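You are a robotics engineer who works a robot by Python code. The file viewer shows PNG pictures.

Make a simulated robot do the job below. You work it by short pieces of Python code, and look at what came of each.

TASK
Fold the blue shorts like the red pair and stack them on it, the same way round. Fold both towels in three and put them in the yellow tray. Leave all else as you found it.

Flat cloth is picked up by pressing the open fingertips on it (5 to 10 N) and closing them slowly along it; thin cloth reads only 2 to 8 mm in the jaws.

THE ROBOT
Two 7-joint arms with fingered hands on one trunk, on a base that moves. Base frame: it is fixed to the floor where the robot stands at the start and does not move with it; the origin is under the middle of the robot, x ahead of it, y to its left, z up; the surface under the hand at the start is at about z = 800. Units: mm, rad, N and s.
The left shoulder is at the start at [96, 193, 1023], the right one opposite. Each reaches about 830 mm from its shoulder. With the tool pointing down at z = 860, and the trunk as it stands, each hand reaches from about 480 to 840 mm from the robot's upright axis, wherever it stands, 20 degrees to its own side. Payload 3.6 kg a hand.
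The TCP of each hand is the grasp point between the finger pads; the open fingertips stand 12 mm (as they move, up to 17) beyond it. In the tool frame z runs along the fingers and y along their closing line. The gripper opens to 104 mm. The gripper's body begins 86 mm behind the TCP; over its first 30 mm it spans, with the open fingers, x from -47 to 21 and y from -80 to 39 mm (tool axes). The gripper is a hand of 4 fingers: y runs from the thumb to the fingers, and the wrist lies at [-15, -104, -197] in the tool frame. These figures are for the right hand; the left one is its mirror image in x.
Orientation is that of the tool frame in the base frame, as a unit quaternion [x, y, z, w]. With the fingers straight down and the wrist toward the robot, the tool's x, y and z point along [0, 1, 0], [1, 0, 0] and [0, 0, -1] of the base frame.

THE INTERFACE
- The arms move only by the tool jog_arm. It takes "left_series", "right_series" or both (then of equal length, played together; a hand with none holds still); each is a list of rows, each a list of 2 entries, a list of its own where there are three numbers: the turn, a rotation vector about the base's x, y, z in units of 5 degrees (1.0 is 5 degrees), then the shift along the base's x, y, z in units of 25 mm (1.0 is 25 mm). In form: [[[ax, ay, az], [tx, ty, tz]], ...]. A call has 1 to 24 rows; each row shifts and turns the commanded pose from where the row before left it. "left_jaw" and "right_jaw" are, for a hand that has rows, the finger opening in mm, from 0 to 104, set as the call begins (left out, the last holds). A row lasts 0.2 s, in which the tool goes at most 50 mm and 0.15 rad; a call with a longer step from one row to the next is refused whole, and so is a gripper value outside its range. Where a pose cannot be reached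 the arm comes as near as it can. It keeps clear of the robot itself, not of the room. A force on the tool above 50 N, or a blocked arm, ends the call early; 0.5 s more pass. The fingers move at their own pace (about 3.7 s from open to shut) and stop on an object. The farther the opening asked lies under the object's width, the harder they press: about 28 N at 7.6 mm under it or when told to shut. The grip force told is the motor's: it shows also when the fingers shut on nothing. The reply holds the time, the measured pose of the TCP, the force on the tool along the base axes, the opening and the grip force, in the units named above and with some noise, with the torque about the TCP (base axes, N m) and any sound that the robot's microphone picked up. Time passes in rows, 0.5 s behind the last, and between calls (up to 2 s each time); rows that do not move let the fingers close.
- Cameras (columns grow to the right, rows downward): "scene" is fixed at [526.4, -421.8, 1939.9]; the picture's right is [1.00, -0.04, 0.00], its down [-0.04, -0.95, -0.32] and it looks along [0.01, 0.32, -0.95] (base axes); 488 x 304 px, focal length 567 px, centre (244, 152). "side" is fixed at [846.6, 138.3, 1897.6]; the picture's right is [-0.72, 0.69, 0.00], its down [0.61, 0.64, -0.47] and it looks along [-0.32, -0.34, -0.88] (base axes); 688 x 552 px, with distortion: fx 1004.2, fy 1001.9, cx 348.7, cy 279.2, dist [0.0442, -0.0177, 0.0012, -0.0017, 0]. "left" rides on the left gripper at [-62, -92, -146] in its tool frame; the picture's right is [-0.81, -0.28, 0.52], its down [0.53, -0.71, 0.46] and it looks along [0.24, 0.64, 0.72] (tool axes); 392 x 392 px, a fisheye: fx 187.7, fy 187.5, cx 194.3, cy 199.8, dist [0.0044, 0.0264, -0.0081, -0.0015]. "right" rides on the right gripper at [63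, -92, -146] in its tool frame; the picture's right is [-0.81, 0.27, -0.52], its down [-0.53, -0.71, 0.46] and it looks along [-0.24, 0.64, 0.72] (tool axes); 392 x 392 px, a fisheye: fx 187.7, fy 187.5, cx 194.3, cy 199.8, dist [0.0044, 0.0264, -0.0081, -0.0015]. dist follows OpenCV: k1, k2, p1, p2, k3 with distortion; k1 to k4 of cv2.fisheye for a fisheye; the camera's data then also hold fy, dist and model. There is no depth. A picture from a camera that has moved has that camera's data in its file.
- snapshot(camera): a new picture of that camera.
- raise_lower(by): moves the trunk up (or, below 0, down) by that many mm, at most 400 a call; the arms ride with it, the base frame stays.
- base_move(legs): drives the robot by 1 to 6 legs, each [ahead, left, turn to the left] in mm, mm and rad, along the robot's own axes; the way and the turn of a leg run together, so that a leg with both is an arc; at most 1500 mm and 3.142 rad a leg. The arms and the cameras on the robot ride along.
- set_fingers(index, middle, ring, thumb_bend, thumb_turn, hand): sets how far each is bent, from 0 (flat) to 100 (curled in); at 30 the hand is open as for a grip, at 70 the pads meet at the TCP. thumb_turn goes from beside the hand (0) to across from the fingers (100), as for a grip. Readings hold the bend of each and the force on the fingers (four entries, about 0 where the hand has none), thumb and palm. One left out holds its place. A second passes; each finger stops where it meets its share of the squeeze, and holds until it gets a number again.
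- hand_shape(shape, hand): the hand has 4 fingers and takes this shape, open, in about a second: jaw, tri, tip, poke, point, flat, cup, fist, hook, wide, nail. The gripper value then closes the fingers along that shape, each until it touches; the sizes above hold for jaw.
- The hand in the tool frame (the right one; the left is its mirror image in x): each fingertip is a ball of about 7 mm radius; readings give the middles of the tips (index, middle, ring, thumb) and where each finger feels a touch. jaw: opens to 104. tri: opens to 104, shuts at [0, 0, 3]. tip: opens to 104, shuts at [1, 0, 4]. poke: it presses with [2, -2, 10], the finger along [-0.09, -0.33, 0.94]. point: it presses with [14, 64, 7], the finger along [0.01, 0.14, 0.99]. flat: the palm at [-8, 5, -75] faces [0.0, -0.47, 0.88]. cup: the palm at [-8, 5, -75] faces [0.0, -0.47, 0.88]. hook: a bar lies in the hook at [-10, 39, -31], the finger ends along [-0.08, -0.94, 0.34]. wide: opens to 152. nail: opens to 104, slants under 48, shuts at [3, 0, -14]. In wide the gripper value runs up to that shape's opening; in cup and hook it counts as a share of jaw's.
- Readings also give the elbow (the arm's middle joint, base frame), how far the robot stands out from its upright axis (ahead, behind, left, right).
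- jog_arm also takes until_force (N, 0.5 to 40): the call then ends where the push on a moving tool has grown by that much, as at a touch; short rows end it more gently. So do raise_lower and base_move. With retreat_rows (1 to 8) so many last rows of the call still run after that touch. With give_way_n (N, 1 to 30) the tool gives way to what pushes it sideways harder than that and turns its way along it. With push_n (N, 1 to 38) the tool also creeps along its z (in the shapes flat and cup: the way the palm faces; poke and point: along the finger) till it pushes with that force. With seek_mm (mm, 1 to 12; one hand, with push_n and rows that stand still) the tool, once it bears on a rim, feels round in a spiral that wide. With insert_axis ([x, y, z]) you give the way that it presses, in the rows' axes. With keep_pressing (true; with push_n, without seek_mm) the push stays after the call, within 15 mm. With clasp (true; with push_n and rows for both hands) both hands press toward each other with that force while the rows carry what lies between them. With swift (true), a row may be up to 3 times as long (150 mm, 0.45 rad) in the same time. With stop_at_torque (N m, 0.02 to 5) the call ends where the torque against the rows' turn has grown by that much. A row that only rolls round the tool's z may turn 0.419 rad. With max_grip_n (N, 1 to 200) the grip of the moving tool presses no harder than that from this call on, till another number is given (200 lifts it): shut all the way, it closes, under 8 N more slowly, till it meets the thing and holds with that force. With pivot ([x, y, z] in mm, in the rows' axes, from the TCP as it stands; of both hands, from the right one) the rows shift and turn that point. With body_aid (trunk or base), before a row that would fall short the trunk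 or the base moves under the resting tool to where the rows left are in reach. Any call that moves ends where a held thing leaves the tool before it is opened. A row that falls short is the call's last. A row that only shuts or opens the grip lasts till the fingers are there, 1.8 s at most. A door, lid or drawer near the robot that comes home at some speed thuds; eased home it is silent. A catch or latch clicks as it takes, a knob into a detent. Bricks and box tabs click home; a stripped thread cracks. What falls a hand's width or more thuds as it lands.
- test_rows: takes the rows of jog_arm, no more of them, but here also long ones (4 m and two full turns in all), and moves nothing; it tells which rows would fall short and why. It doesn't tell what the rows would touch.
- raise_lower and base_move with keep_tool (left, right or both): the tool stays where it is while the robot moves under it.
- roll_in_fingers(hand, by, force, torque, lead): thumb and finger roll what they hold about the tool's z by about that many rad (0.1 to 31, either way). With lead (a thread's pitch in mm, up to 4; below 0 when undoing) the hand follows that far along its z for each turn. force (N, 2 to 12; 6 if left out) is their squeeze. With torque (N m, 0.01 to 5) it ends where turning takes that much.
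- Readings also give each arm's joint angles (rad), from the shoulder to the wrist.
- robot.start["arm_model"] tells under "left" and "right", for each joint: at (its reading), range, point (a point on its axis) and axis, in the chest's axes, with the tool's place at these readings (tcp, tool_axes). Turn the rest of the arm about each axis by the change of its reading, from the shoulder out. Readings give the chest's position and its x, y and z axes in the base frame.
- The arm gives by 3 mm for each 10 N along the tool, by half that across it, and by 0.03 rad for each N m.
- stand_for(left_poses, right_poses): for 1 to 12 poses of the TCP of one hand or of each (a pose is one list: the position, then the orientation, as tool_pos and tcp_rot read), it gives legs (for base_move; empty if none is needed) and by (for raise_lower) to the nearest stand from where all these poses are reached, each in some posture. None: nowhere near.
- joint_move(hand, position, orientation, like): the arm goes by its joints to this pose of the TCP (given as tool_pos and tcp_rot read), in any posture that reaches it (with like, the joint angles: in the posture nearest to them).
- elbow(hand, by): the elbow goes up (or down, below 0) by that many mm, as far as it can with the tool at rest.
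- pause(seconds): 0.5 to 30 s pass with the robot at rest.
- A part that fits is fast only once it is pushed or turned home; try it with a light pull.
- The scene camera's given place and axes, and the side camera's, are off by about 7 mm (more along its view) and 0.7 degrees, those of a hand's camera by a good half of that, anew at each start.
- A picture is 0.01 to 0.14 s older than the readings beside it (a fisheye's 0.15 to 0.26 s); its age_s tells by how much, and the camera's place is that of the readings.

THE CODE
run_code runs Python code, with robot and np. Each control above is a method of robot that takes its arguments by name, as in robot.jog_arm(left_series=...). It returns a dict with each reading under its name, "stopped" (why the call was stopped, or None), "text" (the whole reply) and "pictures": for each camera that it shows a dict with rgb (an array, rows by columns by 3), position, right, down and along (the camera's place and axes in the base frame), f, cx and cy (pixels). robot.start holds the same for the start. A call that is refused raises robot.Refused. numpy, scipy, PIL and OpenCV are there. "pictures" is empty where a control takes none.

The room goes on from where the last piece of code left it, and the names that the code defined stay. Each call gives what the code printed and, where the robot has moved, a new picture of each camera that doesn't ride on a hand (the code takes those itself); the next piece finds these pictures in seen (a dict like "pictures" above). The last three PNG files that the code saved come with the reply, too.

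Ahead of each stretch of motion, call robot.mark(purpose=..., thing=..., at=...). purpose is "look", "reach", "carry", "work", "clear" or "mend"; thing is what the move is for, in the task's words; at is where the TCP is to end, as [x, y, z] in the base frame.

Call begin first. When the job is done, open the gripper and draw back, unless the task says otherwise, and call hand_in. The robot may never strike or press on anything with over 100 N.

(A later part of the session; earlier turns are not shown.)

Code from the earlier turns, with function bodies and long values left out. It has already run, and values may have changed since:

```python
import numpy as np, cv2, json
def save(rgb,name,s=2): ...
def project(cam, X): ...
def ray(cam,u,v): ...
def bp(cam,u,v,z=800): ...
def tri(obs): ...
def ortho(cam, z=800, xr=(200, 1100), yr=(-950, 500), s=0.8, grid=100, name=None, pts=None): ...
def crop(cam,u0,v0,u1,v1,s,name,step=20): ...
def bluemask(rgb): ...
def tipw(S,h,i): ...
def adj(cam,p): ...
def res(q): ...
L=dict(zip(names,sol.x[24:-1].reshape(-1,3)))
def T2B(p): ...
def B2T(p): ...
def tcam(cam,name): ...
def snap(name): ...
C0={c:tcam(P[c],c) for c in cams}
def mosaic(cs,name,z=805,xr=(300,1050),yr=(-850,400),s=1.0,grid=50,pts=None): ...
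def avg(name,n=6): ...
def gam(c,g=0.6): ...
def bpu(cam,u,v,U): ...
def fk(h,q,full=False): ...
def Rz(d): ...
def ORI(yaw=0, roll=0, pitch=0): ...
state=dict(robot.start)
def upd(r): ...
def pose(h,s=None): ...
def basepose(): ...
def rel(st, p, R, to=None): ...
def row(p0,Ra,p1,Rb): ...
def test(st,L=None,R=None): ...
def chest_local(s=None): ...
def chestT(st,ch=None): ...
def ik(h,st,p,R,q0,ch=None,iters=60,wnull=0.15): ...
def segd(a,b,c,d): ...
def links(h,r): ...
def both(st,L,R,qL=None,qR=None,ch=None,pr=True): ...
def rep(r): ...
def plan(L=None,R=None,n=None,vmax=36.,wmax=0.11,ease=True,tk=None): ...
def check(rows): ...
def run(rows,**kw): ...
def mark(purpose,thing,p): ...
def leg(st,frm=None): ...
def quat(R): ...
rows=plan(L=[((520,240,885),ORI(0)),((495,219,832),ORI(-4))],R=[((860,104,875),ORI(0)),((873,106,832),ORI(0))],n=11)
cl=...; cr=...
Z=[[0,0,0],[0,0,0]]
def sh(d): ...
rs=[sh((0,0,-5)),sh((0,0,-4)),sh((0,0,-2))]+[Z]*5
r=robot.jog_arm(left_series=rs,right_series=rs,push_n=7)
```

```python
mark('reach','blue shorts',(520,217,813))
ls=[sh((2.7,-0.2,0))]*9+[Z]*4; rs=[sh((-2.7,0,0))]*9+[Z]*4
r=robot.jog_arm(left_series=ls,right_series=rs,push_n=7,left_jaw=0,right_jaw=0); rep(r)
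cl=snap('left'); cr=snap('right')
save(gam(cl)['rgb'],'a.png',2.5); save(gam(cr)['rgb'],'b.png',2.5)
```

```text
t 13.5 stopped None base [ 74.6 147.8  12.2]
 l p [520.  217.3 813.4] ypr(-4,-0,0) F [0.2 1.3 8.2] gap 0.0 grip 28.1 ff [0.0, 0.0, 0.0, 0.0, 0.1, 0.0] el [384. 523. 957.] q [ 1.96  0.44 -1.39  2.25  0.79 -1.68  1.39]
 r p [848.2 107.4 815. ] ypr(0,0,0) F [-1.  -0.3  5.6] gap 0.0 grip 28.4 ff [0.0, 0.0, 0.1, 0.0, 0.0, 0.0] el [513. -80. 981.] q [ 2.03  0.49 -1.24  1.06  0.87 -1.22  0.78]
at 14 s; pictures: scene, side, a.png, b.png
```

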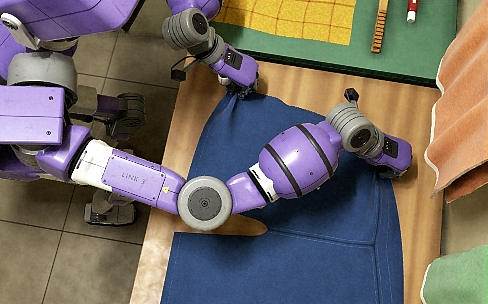

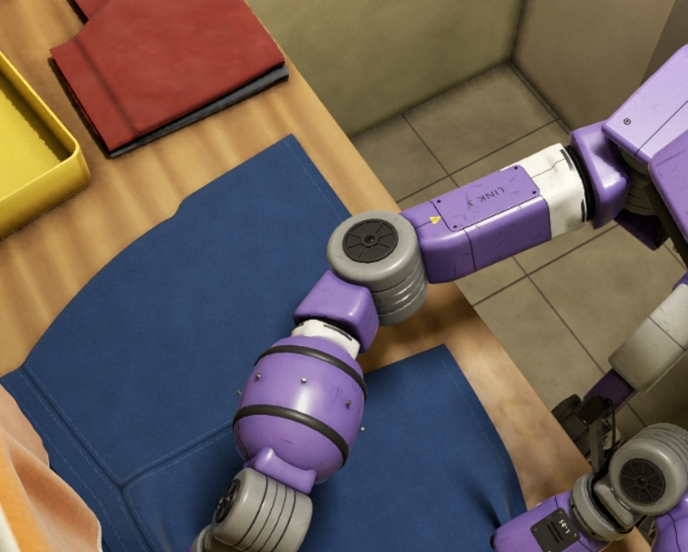

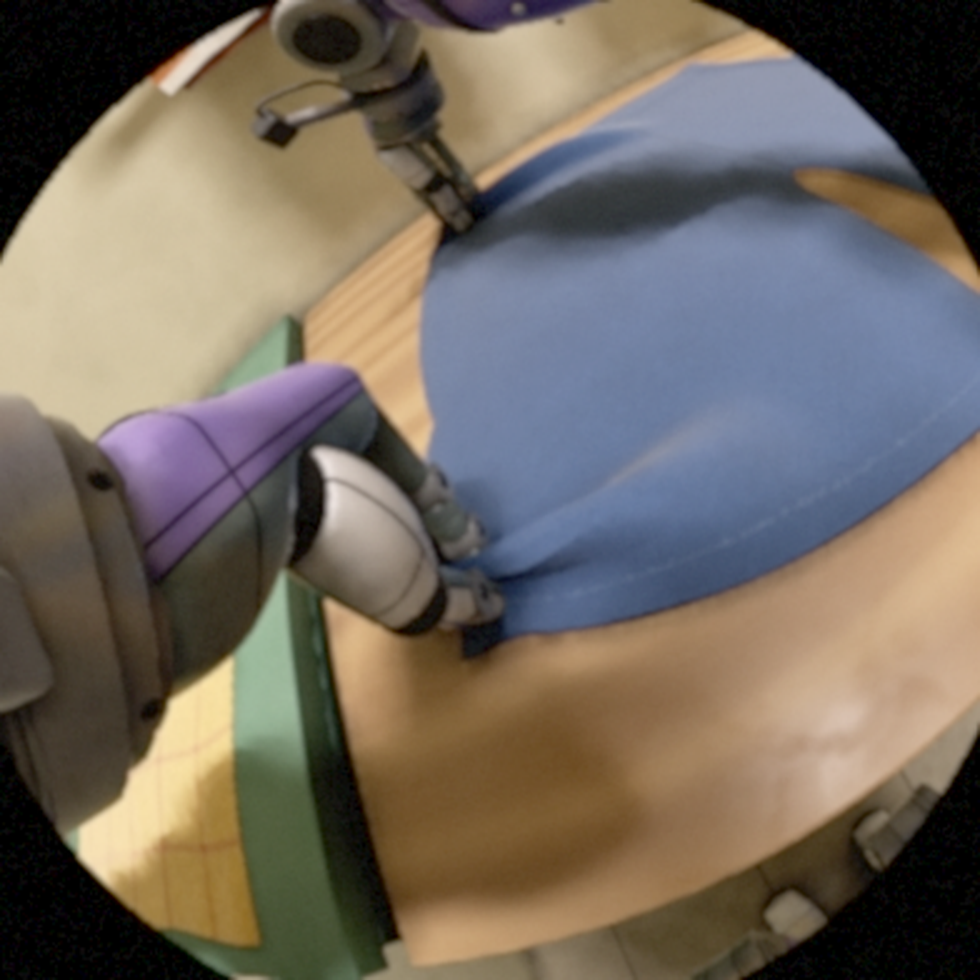

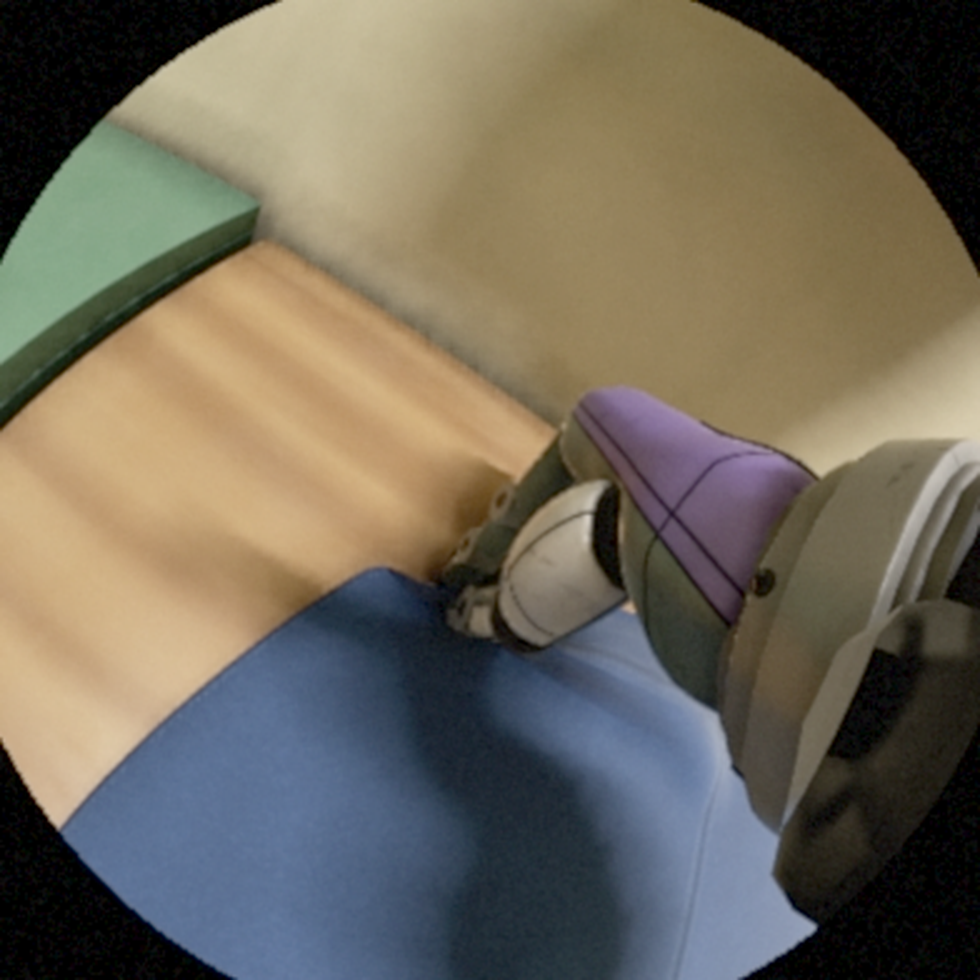

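```python
for st in [(85,-410,32),(80,-420,33)]:
    print(st); both(st,((505,-365,822),ORI(-8,5)),((860,-250,822),ORI(10,30,0)))
    both(st,((505,-365,822),ORI(0,10)),((860,-250,822),ORI(10,30,0)))
rows=plan(L=[((520,212,860),ORI(-4)),((515,160,950),ORI(-8,0,0))],R=[((848,104,850),ORI(0,0,3)),((850,70,908),ORI(-3,8,12))],n=10)
if check(rows):
    mark('work','blue shorts',(505,-365,822))
    run(rows)
    cl=snap('left'); cr=snap('right')
    save(gam(cl)['rgb'],'a.png',2.5); save(gam(cr)['rgb'],'b.png',2.5)
```

```text
(85, -410, 32)
  L err 0.0 q [ 2.23 -0.04 -1.6   2.    0.93 -1.48  1.36] marg 0.36 j2 reach 373 el [ 348.  -68. 1030.] wr [ 401. -353. 1020.]
  R err 0.0 q [ 1.83  0.78 -0.99  1.18  1.13 -0.93  0.87] marg 1.08 j6 reach 531 el [ 567. -574.  949.] wr [ 777. -378.  985.]
  arm-arm 123
  L err 0.0 q [ 2.34 -0.15 -1.66  1.94  1.   -1.56  1.52] marg 0.25 j2 reach 387 el [ 358. -101. 1060.] wr [ 401. -384. 1019.]
  R err 0.0 q [ 1.83  0.78 -0.99  1.18  1.13 -0.93  0.87] marg 1.08 j6 reach 531 el [ 567. -574.  949.] wr [ 777. -378.  985.]
  arm-arm 102
(80, -420, 33)
  L err 0.0 q [ 2.22 -0.03 -1.59  1.99  0.92 -1.46  1.32] marg 0.37 j2 reach 377 el [ 336.  -71. 1026.] wr [ 401. -353. 1020.]
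  R err 0.0 q [ 1.83  0.77 -0.99  1.14  1.13 -0.93  0.86] marg 1.08 j6 reach 536 el [ 565. -573.  950.] wr [ 777. -378.  985.]
  arm-arm 126
  L err 0.0 q [ 2.32 -0.14 -1.66  1.93  0.98 -1.55  1.48] marg 0.26 j2 reach 389 el [ 347. -102. 1056.] wr [ 401. -384. 1019.]
  R err 0.0 q [ 1.83  0.77 -0.99  1.14  1.13 -0.93  0.86] marg 1.08 j6 reach 536 el [ 565. -573.  950.] wr [ 777. -378.  985.]
  arm-arm 105
rows 10 ok
t 16.0 stopped None base [ 74.7 147.8  12.2]
 l p [514.3 159.2 946.8] ypr(-8,0,-0) F [ 1.4 -0.6 -1. ] gap 0.0 grip 28.3 ff [0.0, 0.1, 0.0, 0.0, 0.1, 0.0] el [ 416.  467. 1069.] q [ 2.34  0.24 -1.26  2.08  1.2  -1.74  1.4 ]
 r p [850.4  69.  903.4] ypr(-3,8,12) F [-1.3  0.   0. ] gap 0.0 grip 28.0 ff [0.0, 0.0, 0.1, 0.0, 0.1, 0.1] el [ 495. -144.  994.] q [ 2.06  0.7  -1.14  1.36  0.79 -1.22  0.95]
at 16 s; pictures: scene, side, a.png, b.png
```

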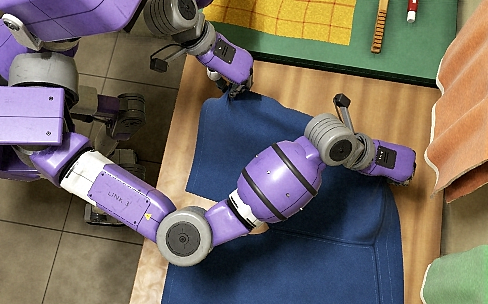

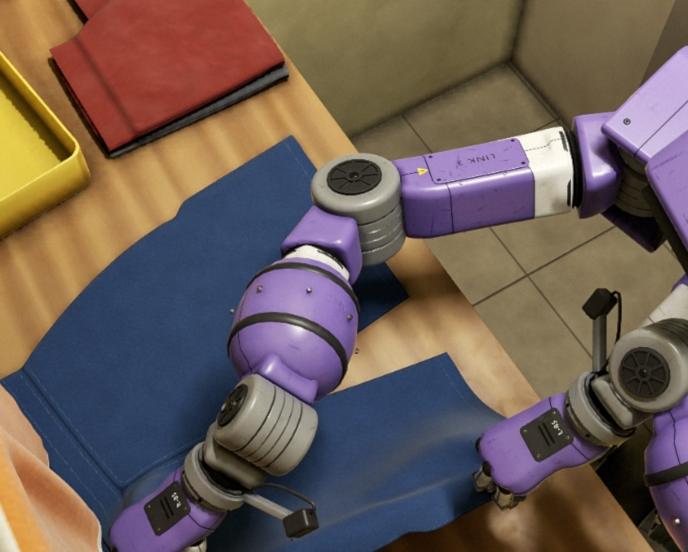

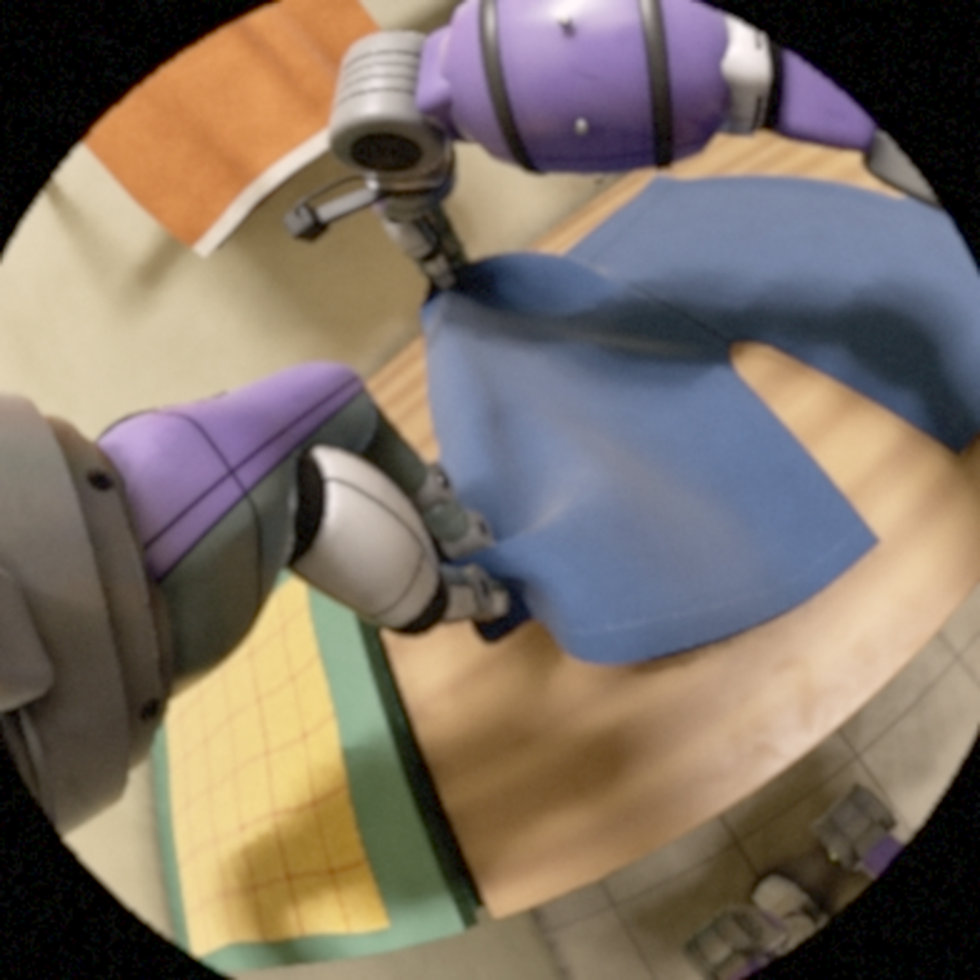

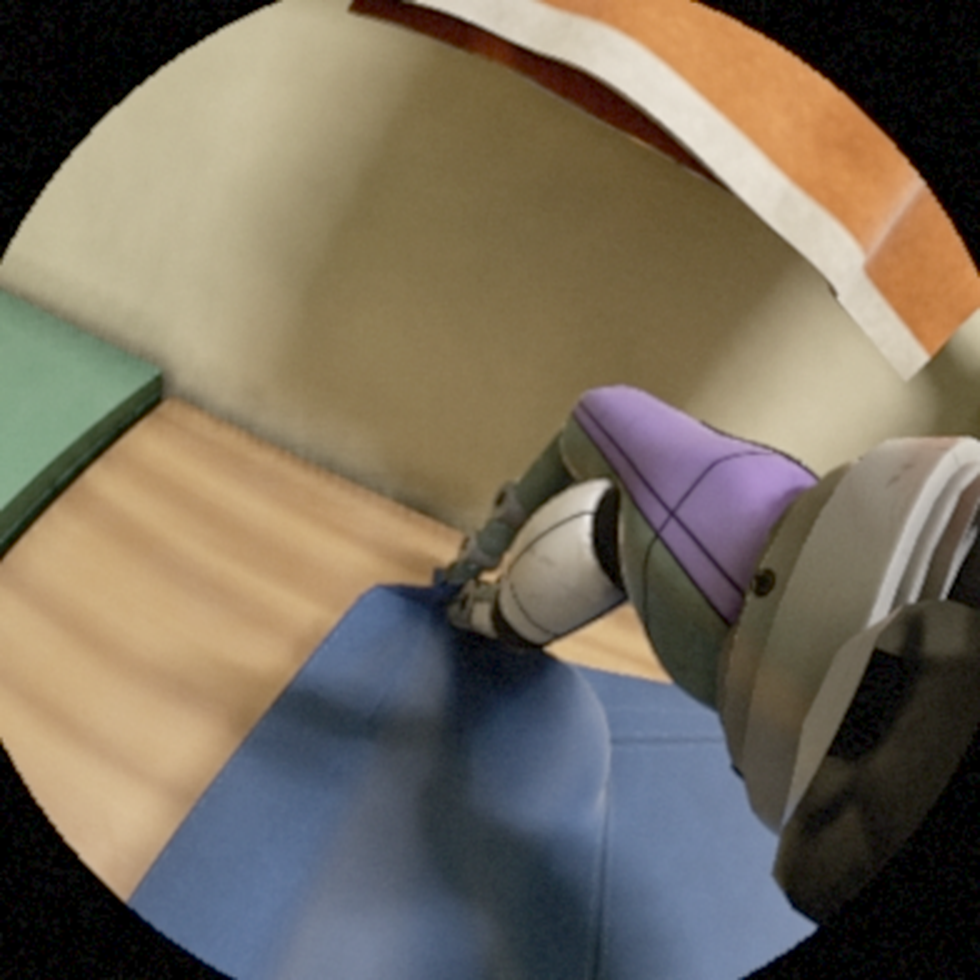

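```python
rows=plan(L=[((517,110,982),ORI(-16,0,0))],R=[((843,15,958),ORI(-8,15,22))],n=6)
if check(rows):
    run(rows)
    def stand_to(h,target,heading):
        b=basepose(); p,_=pose(h); loc=Rz(-b[2])@(p-[b[0],b[1],0]); o=np.array([target[0],target[1],0])-Rz(heading)@loc
        return (o[0],o[1],heading)
    ST2=stand_to('right',(843,-158),32); print(ST2,leg(ST2), rel(basepose(),*pose('left'),to=ST2)[0])
    cl=snap('left'); cr=snap('right')
    save(gam(cl)['rgb'],'a.png',2.5); save(gam(cr)['rgb'],'b.png',2.5)
```

```text
rows 6 ok
t 17.9 stopped None base [ 74.7 147.8  12.2]
 l p [517.3 110.5 981.9] ypr(-16,0,-1) F [ 0.4 -0.2 -0.7] gap 0.0 grip 28.0 ff [0.0, 0.0, 0.1, 0.0, 0.0, 0.1] el [ 420.  432. 1103.] q [ 2.44  0.13 -1.25  1.92  1.29 -1.65  1.28]
 r p [842.5  14.4 958.4] ypr(-8,15,22) F [ 0.6 -0.4 -0.2] gap 0.0 grip 28.1 ff [0.0, 0.0, 0.1, 0.0, 0.1, 0.0] el [ 466. -197.  996.] q [ 2.02  0.89 -1.06  1.58  0.68 -1.19  1.14]
(np.float64(75.54235581389378), np.float64(-292.9896824957822), 32) [-165.78002562096313, -410.7981998207843, 0.34608453339088857] [ 504.59680571 -177.94612976  981.9       ]
at 18 s; pictures: scene, side, a.png, b.png
```

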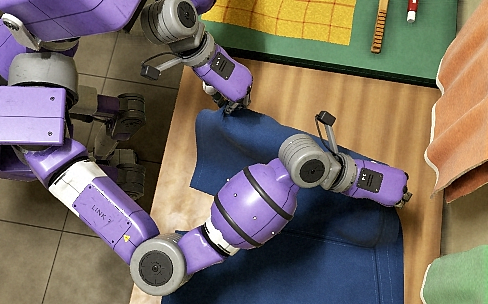

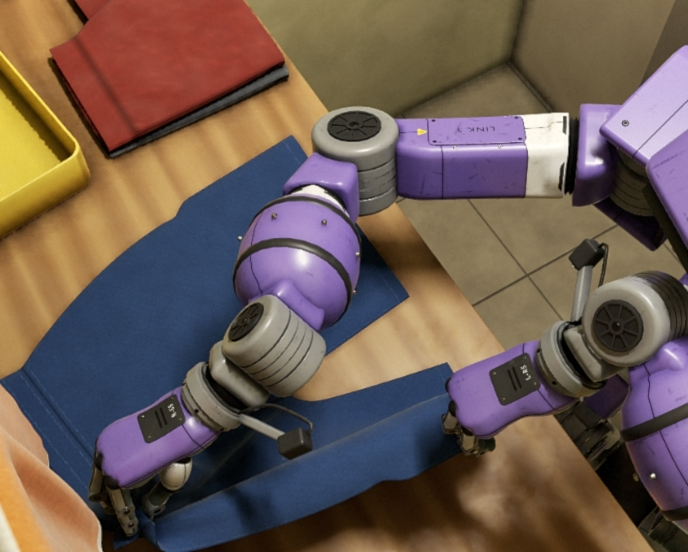

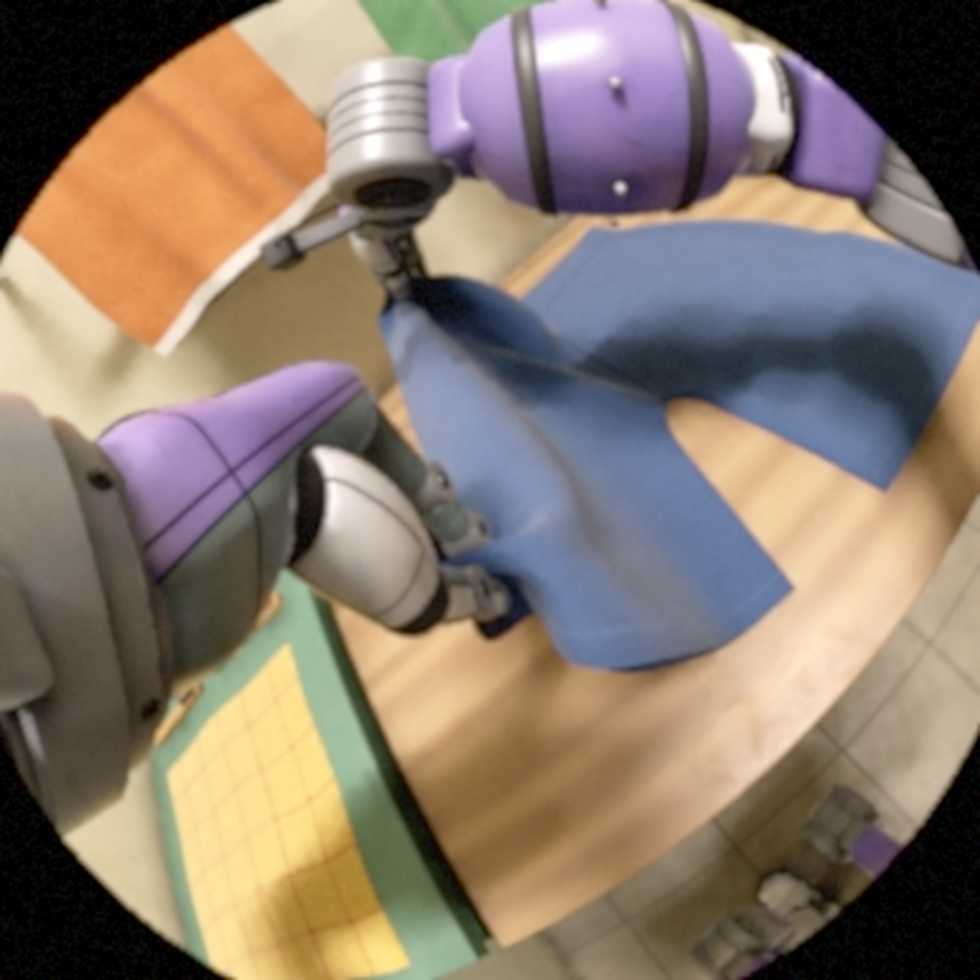

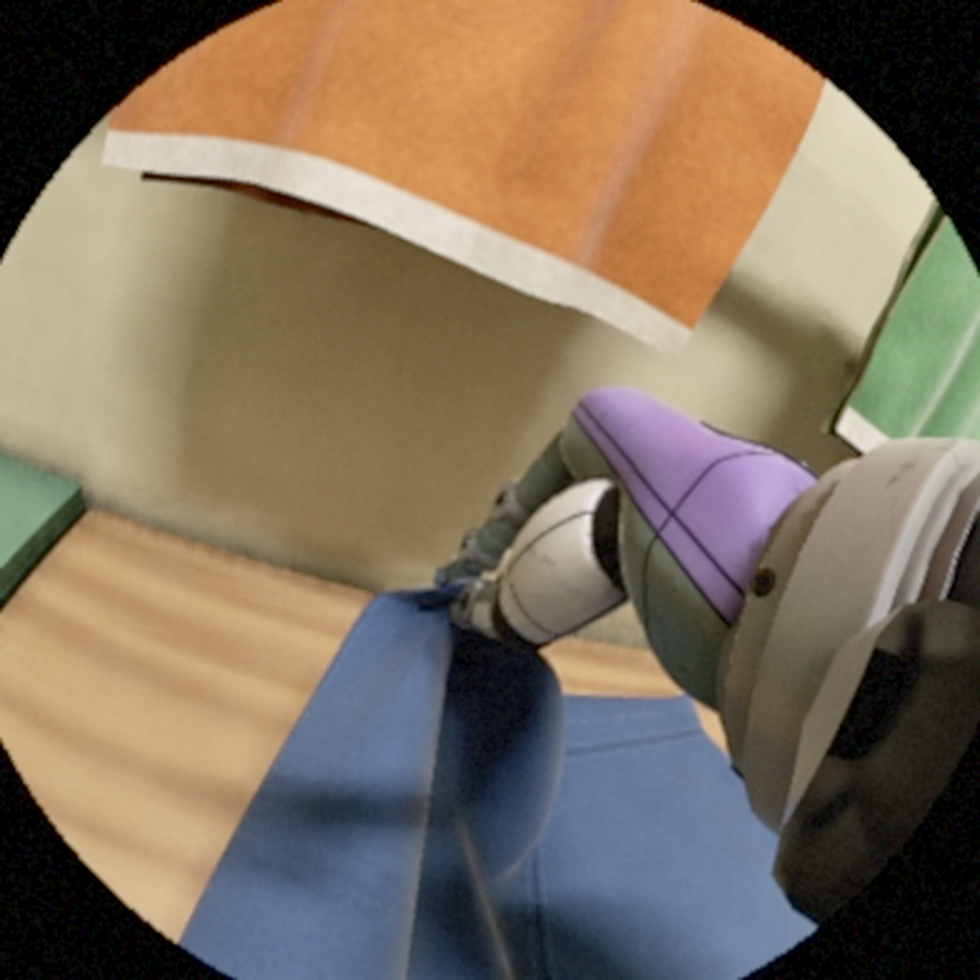

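```python
lg=leg(ST2); r=robot.base_move(legs=[[x/2 for x in lg]]); rep(r)
pr,_=pose('right'); pl,_=pose('left')
if r['stopped'] is None and abs(pr[0]-838)<14:
    ST2=stand_to('right',(843,-158),32); r=robot.base_move(legs=[leg(ST2)]); rep(r)
cl=snap('left'); cr=snap('right')
save(gam(cl)['rgb'],'a.png',2.5); save(gam(cr)['rgb'],'b.png',2.5)
```

```text
t 21.5 stopped None base [ 55.7 -70.   22. ]
 l p [497.3 -33.1 981.7] ypr(-6,-0,-1) F [ 0.7 -0.5 -0.7] gap 0.0 grip 28.1 ff [0.0, 0.1, 0.0, 0.0, 0.1, 0.0] el [ 347.  268. 1103.] q [ 2.44  0.13 -1.25  1.92  1.29 -1.65  1.28]
 r p [834.3 -72.9 958. ] ypr(2,15,22) F [ 0.4 -0.   0. ] gap 0.0 grip 28.3 ff [0.0, 0.0, 0.0, 0.0, 0.1, 0.0] el [ 498. -344.  996.] q [ 2.02  0.89 -1.06  1.58  0.68 -1.19  1.14]
t 24.2 stopped None base [  74.7 -295.1   31.9]
 l p [ 505.9 -178.5  981.6] ypr(4,-0,-0) F [ 0.5 -0.1 -0.7] gap 0.0 grip 28.5 ff [0.1, 0.0, 0.1, 0.1, 0.0, 0.0] el [ 305.   92. 1103.] q [ 2.44  0.13 -1.25  1.92  1.29 -1.65  1.28]
 r p [ 844.8 -159.7  957.9] ypr(12,15,22) F [ 0.6  0.  -0.1] gap 0.0 grip 28.2 ff [0.0, 0.0, 0.1, 0.1, 0.0, 0.1] el [ 560. -485.  996.] q [ 2.02  0.89 -1.06  1.58  0.68 -1.19  1.14]
at 24 s; pictures: scene, side, a.png, b.png
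```

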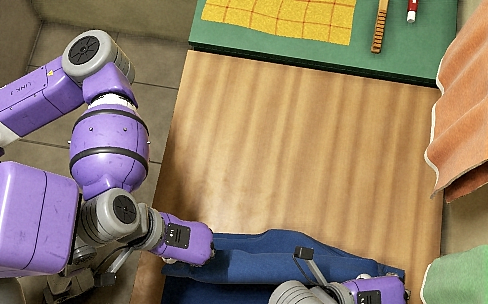

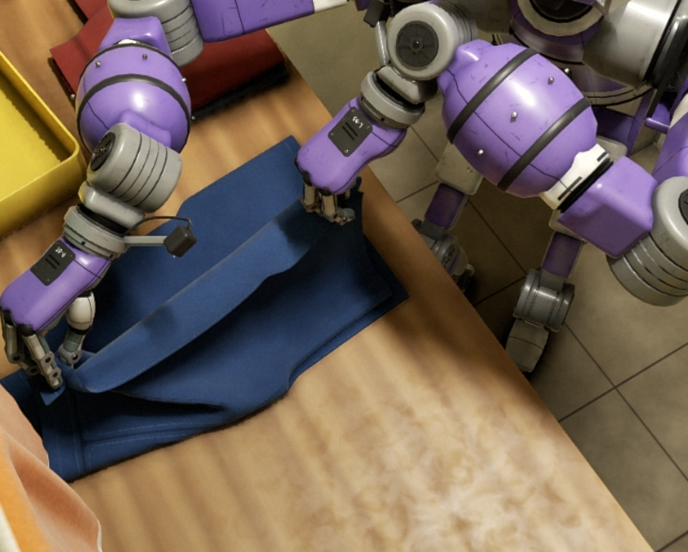

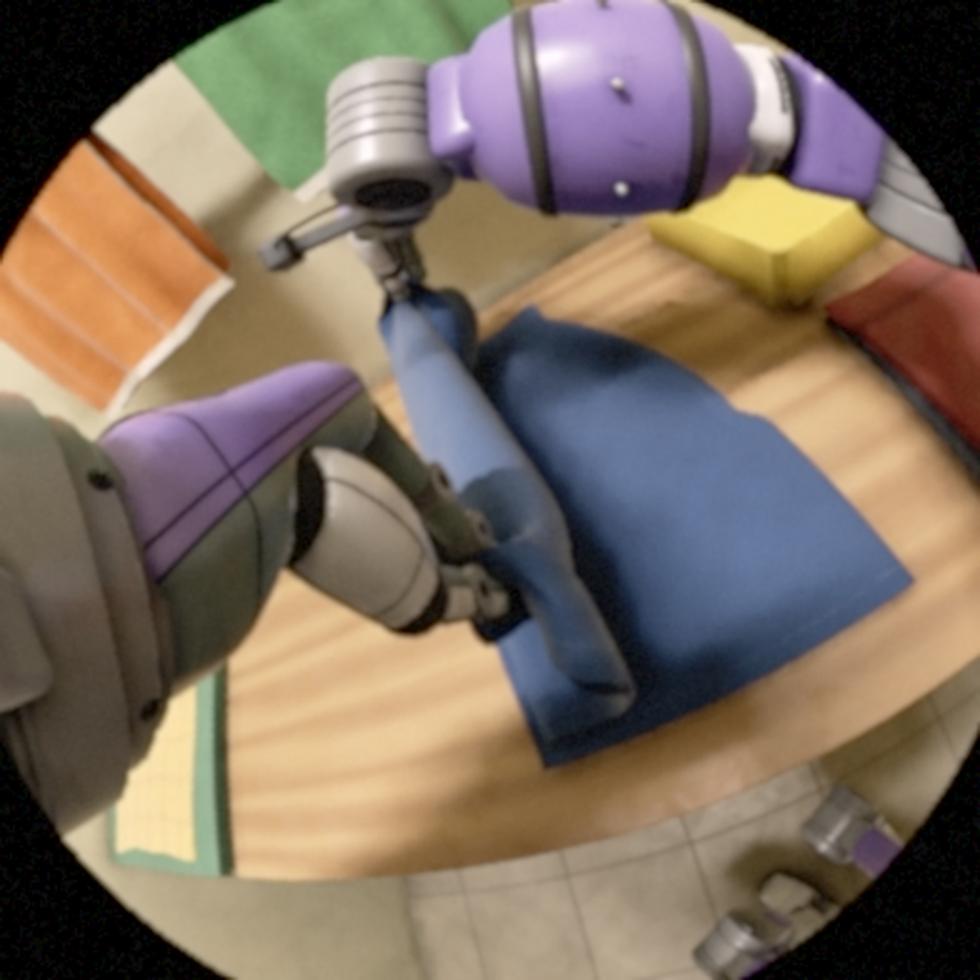

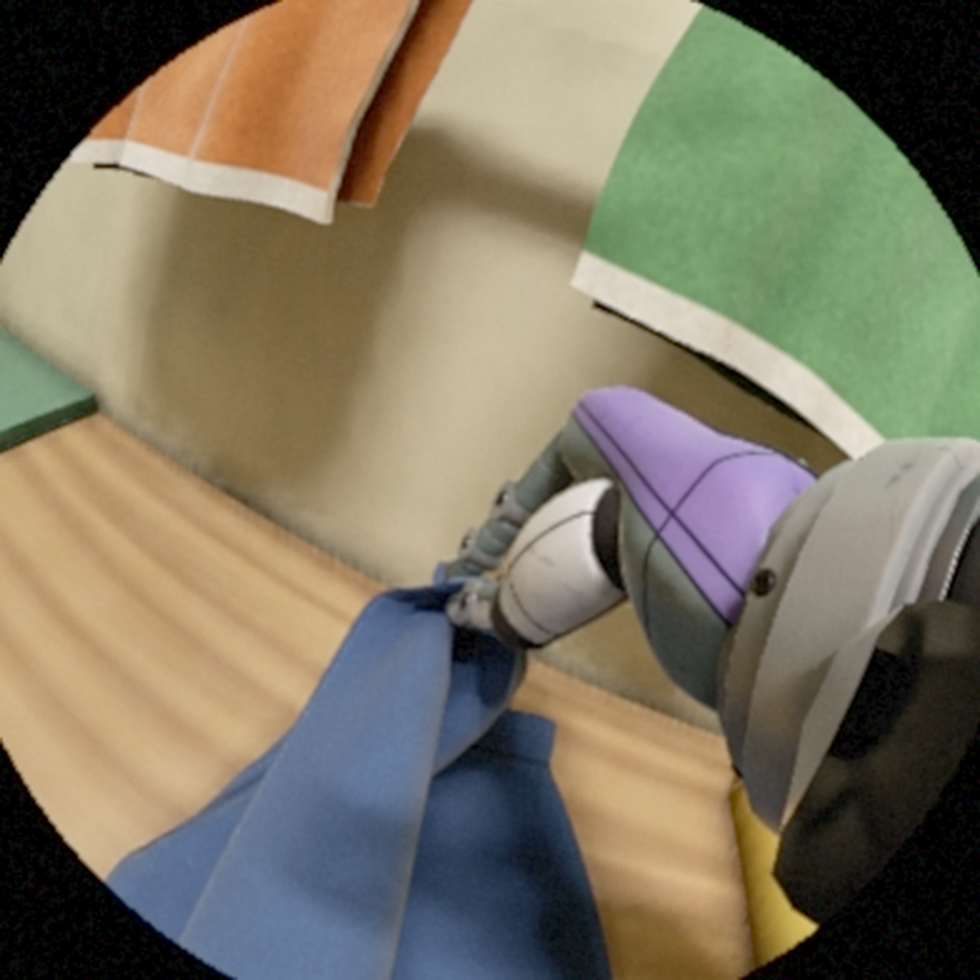

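```python
cs=snap('side'); cn=snap('scene')
mosaic([gam(cs)],'a.png',z=804,xr=(380,980),yr=(-500,100),s=1.6)
mosaic([gam(cl)],'b.png',z=804,xr=(380,980),yr=(-700,100),s=1.4)
print('D',bp(cs,291.5,135,804).round(1),bp(cl,365.5,231.5,804).round(1),'G',bp(cr,221,286,816).round(1),tri([(cr,221,286),(cl,212.5,122)]))
for st in [(75,-400,32),(80,-430,34),(75,-295,32)]:
  for yl,rl in [(-8,5),(-10,20),(-20,30)]:
    print(st,yl,rl); both(st,((515,-350,828),ORI(yl,rl)),((850,-243,828),ORI(12,50,0)))
```

```text
D [ 449.3 -384.9  804. ] [ 449.1 -389.3  804. ] G [ 922.1 -250.4  816. ] (array([ 941.9, -257.7,  791.3]), array([1.7, 1.7]))
(75, -400, 32) -8 5
  L err 0.0 q [ 2.26 -0.05 -1.59  1.94  0.96 -1.44  1.32] marg 0.35 j2 reach 387 el [ 342.  -57. 1036.] wr [ 411. -338. 1026.]
  R err 0.0 q [ 1.69  0.86 -0.9   1.15  1.55 -0.69  0.65] marg 1.12 j4 reach 535 el [ 547. -591.  928.] wr [ 781. -422.  943.]
  arm-arm 138
(75, -400, 32) -10 20
  L err 0.0 q [ 2.36 -0.2  -1.67  1.88  0.96 -1.57  1.28] marg 0.20 j2 reach 401 el [ 356. -102. 1063.] wr [ 403. -384. 1018.]
  R err 0.0 q [ 1.69  0.86 -0.9   1.15  1.55 -0.69  0.65] marg 1.12 j4 reach 535 el [ 547. -591.  928.] wr [ 781. -422.  943.]
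  arm-arm 114
(75, -400, 32) -20 30
  L err 0.0 q [ 2.35 -0.23 -1.7   1.91  0.87 -1.6   1.11] marg 0.17 j2 reach 393 el [ 358. -112. 1060.] wr [ 388. -395. 1006.]
  R err 0.0 q [ 1.69  0.86 -0.9   1.15  1.55 -0.69  0.65] marg 1.12 j4 reach 535 el [ 547. -591.  928.] wr [ 781. -422.  943.]
  arm-arm 123
(80, -430, 34) -8 5
  L err 0.0 q [ 2.24  0.01 -1.58  1.98  0.95 -1.42  1.26] marg 0.41 j2 reach 378 el [ 326.  -61. 1031.] wr [ 411. -338. 1026.]
  R err 0.0 q [ 1.7   0.86 -0.92  1.18  1.48 -0.66  0.74] marg 1.14 j4 reach 531 el [ 558. -606.  929.] wr [ 781. -422.  943.]
  arm-arm 156
(80, -430, 34) -10 20
  L err 0.0 q [ 2.35 -0.14 -1.67  1.93  0.94 -1.55  1.24] marg 0.27 j2 reach 388 el [ 344. -104. 1061.] wr [ 403. -384. 1018.]
  R err 0.0 q [ 1.7   0.86 -0.92  1.18  1.48 -0.66  0.74] marg 1.14 j4 reach 531 el [ 558. -606.  929.] wr [ 781. -422.  943.]
  arm-arm 131
(80, -430, 34) -20 30
  L err 0.0 q [ 2.34 -0.17 -1.7   1.97  0.85 -1.58  1.08] marg 0.24 j2 reach 380 el [ 347. -113. 1059.] wr [ 388. -395. 1006.]
  R err 0.0 q [ 1.7   0.86 -0.92  1.18  1.48 -0.66  0.74] marg 1.14 j4 reach 531 el [ 558. -606.  929.] wr [ 781. -422.  943.]
  arm-arm 139
(75, -295, 32) -8 5
  L err 0.0 q [ 2.28 -0.38 -1.59  1.7   0.97 -1.48  1.4 ] marg 0.02 j2 reach 440 el [ 367.  -52. 1040.] wr [ 411. -338. 1026.]
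  R err 0.0 q [ 1.55  1.06 -0.78  1.2   1.8  -0.74  0.41] marg 1.06 j5 reach 528 el [ 522. -551.  935.] wr [ 781. -422.  943.]
  arm-arm 72
(75, -295, 32) -10 20
  L err 96.6 q [ 2.31 -0.4  -1.62  1.6   0.95 -1.65  1.28] marg 0.00 j2 reach 459 el [ 367.  -60. 1048.] wr [ 433. -340. 1023.]
  R err 0.0 q [ 1.55  1.06 -0.78  1.2   1.8  -0.74  0.41] marg 1.06 j5 reach 528 el [ 522. -551.  935.] wr [ 781. -422.  943.]
  arm-arm 54
(75, -295, 32) -20 30
  L err 119.5 q [ 2.26 -0.4  -1.64  1.63  0.83 -1.71  1.08] marg 0.00 j2 reach 453 el [ 368.  -59. 1034.] wr [ 425. -342. 1009.]
  R err 0.0 q [ 1.55  1.06 -0.78  1.2   1.8  -0.74  0.41] marg 1.06 j5 reach 528 el [ 522. -551.  935.] wr [ 781. -422.  943.]
  arm-arm 69
at 24 s; pictures: a.png, b.png
```

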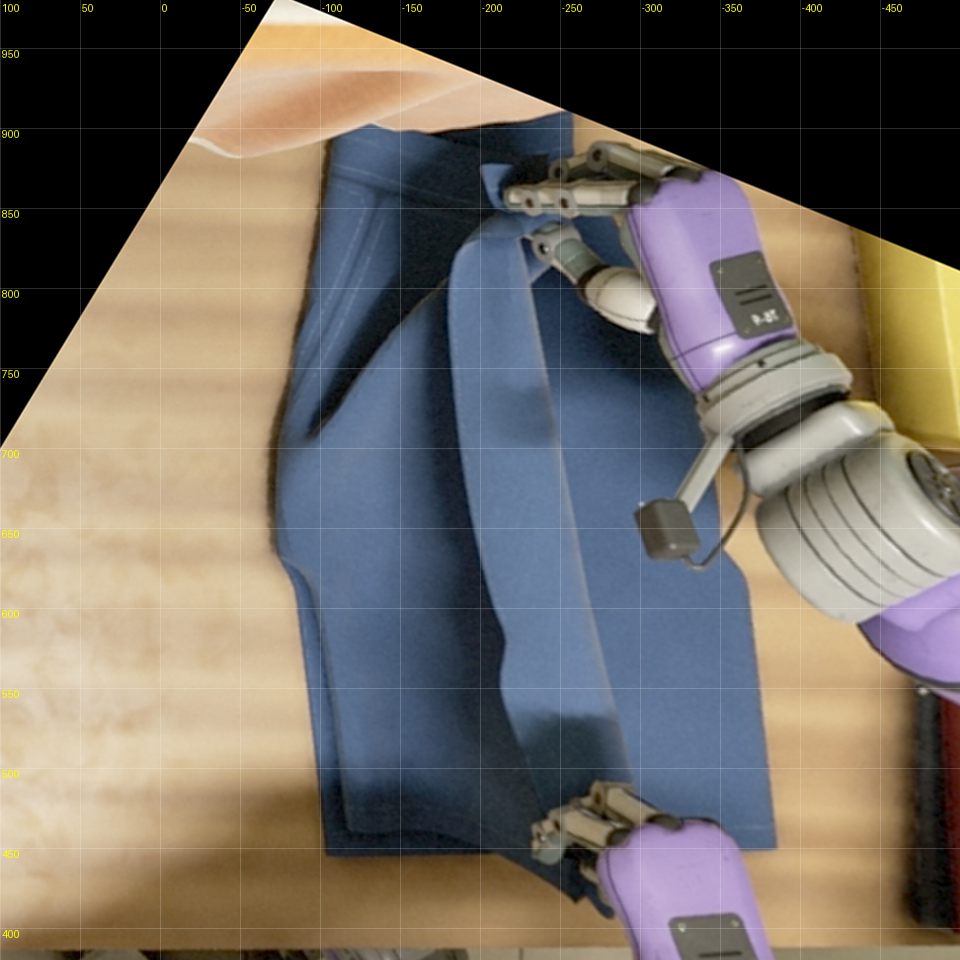

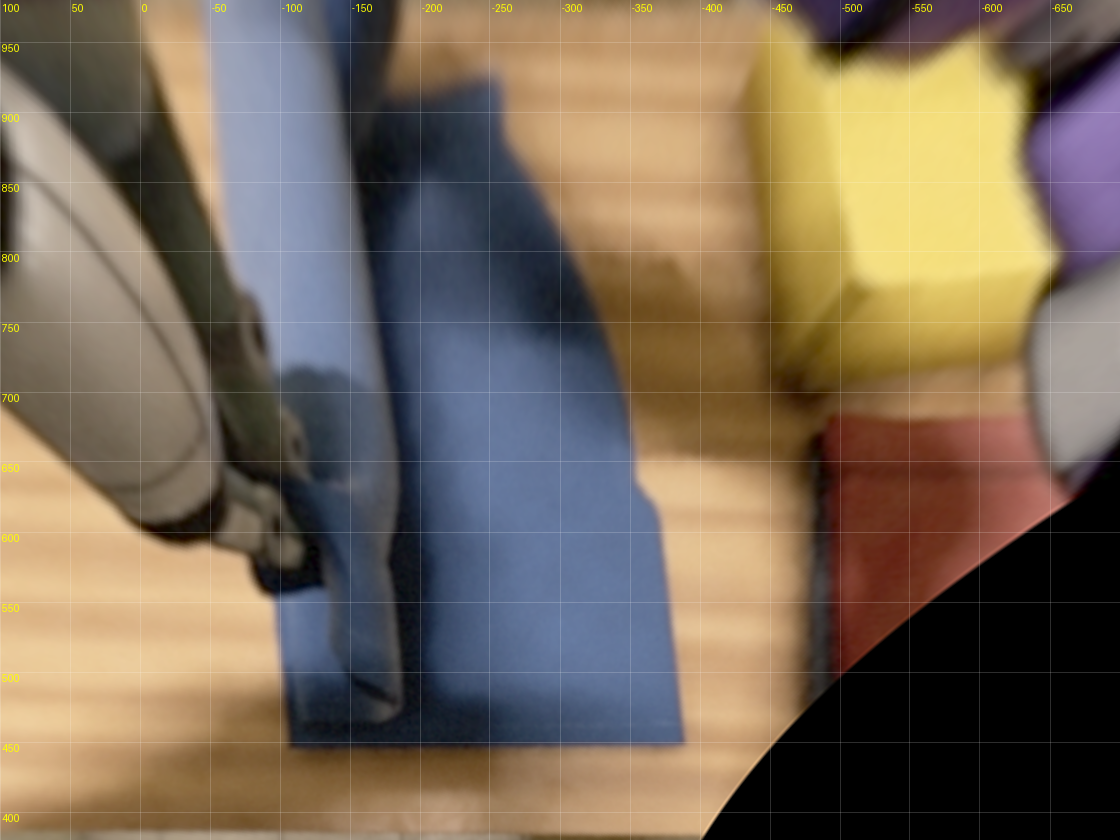

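```python
rows=plan(L=[((510,-180,935),ORI(-8,8,0))],R=[((848,-190,915),ORI(12,26,14))],n=5)
if check(rows):
    run(rows)
    r=robot.base_move(legs=[leg((76,-412,32.5))],keep_tool='right'); rep(r)
    cl=snap('left'); cr=snap('right')
    save(gam(cl)['rgb'],'a.png',2.5); save(gam(cr)['rgb'],'b.png',2.5)
```

```text
rows 5 ok
t 25.8 stopped None base [  74.8 -295.4   31.9]
 l p [ 509.6 -180.2  935.2] ypr(-8,8,0) F [ 0.2 -0.1 -0.5] gap 0.0 grip 28.3 ff [0.0, 0.0, 0.0, 0.0, 0.0, 0.0] el [ 312.   91. 1083.] q [ 2.38  0.12 -1.35  1.98  1.18 -1.58  1.1 ]
 r p [ 847.7 -190.8  915.8] ypr(12,26,14) F [ 0.2  0.6 -0.1] gap 0.0 grip 28.4 ff [0.0, 0.0, 0.0, 0.0, 0.0, 0.0] el [ 546. -523.  979.] q [ 1.89  1.01 -0.98  1.53  0.94 -1.    1.08]
t 28.8 stopped None base [  72.3 -406.8   32.4]
 l p [ 508.7 -290.6  935.4] ypr(-7,8,0) F [ 3.   1.1 -1.1] gap 0.0 grip 28.3 ff [0.0, 0.0, 0.0, 0.0, 0.1, 0.1] el [ 308.  -21. 1083.] q [ 2.39  0.12 -1.35  1.98  1.18 -1.58  1.11]
 r p [ 845.  -188.5  915.6] ypr(12,26,14) F [-2.7 -0.6  0. ] gap 0.0 grip 27.6 ff [0.0, 0.0, 0.1, 0.1, 0.0, 0.0] el [ 568. -540.  977.] q [ 1.97  0.7  -1.04  1.34  0.77 -1.05  1.18]
at 29 s; pictures: scene, side, a.png, b.png
```

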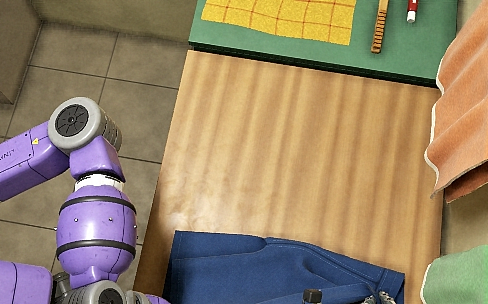

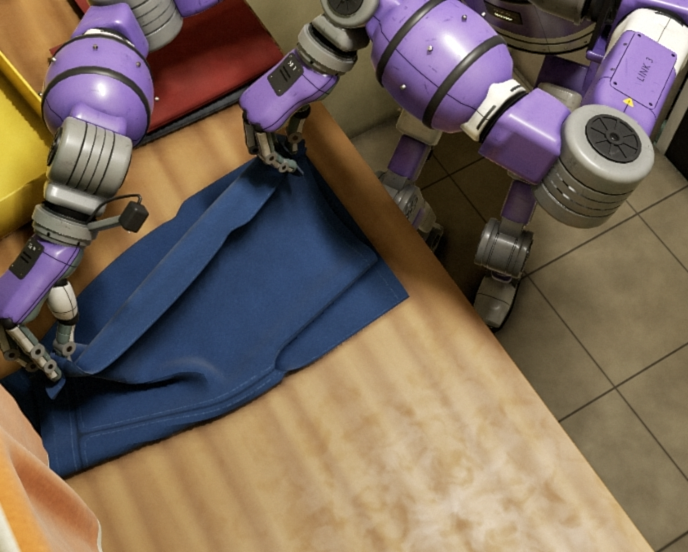

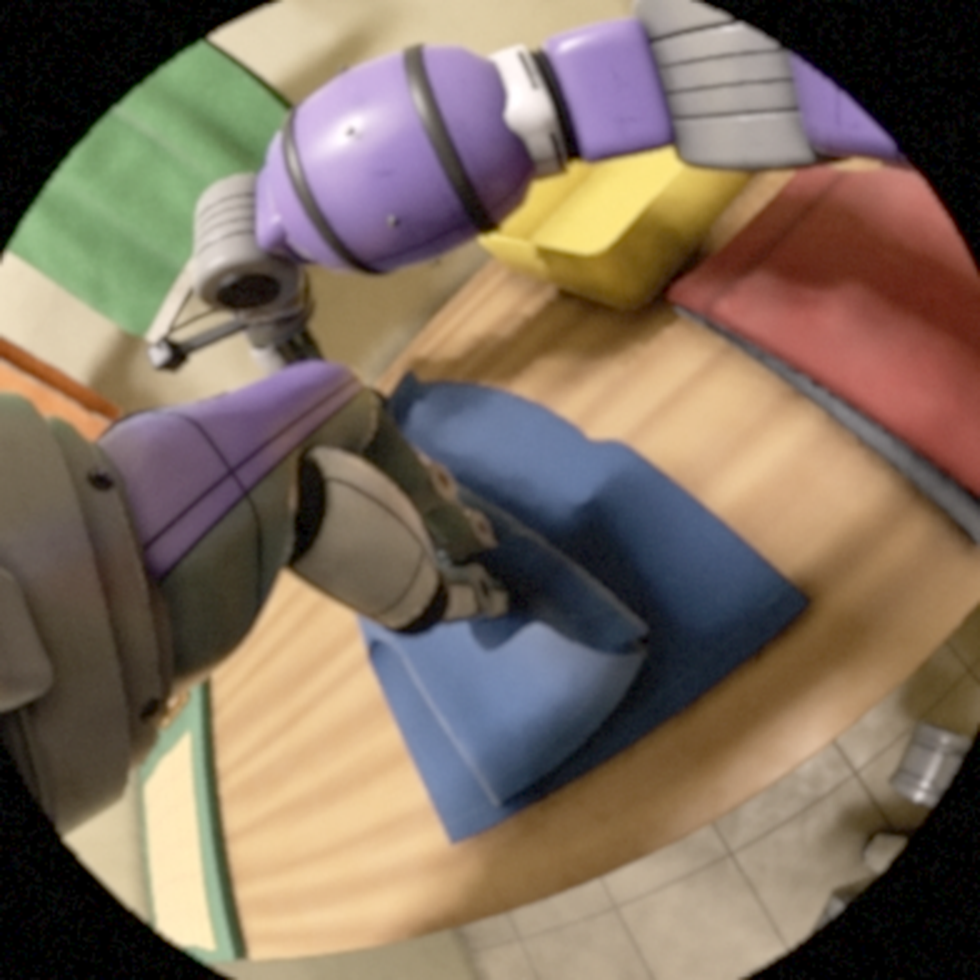

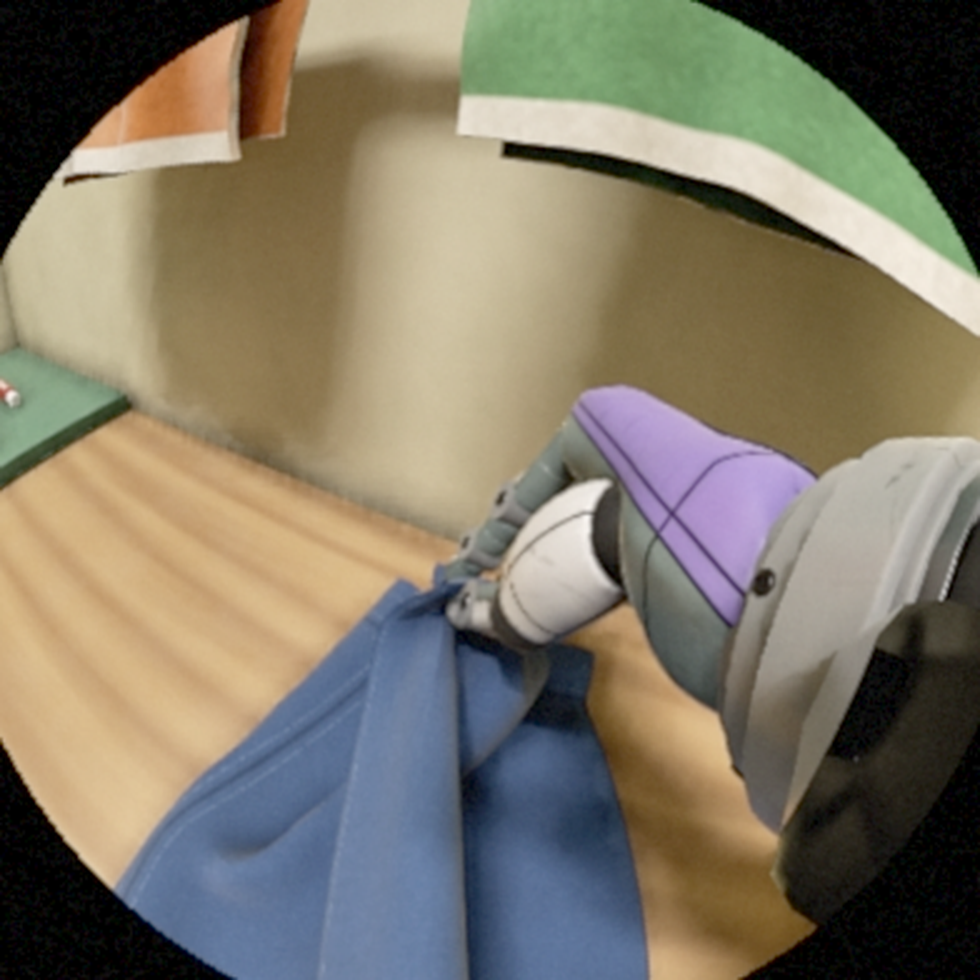

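```python
cs=snap('side'); cn=snap('scene')
mosaic([gam(cs)],'a.png',z=806,xr=(380,980),yr=(-500,0),s=1.8)
crop(gam(cn),150,200,430,304,4.5,'b.png',step=20)
crop(gam(cs),0,100,430,490,2.8,'c.png',step=20)
print(bp(cl,199.5,321.5,808).round(), bp(cl,182,336.5,804).round(), bp(cl,323,241,804).round())
```

```text
[ 454. -165.  808.] [ 444. -112.  804.] [ 447. -388.  804.]
at 29 s; pictures: a.png, b.png, c.png
```

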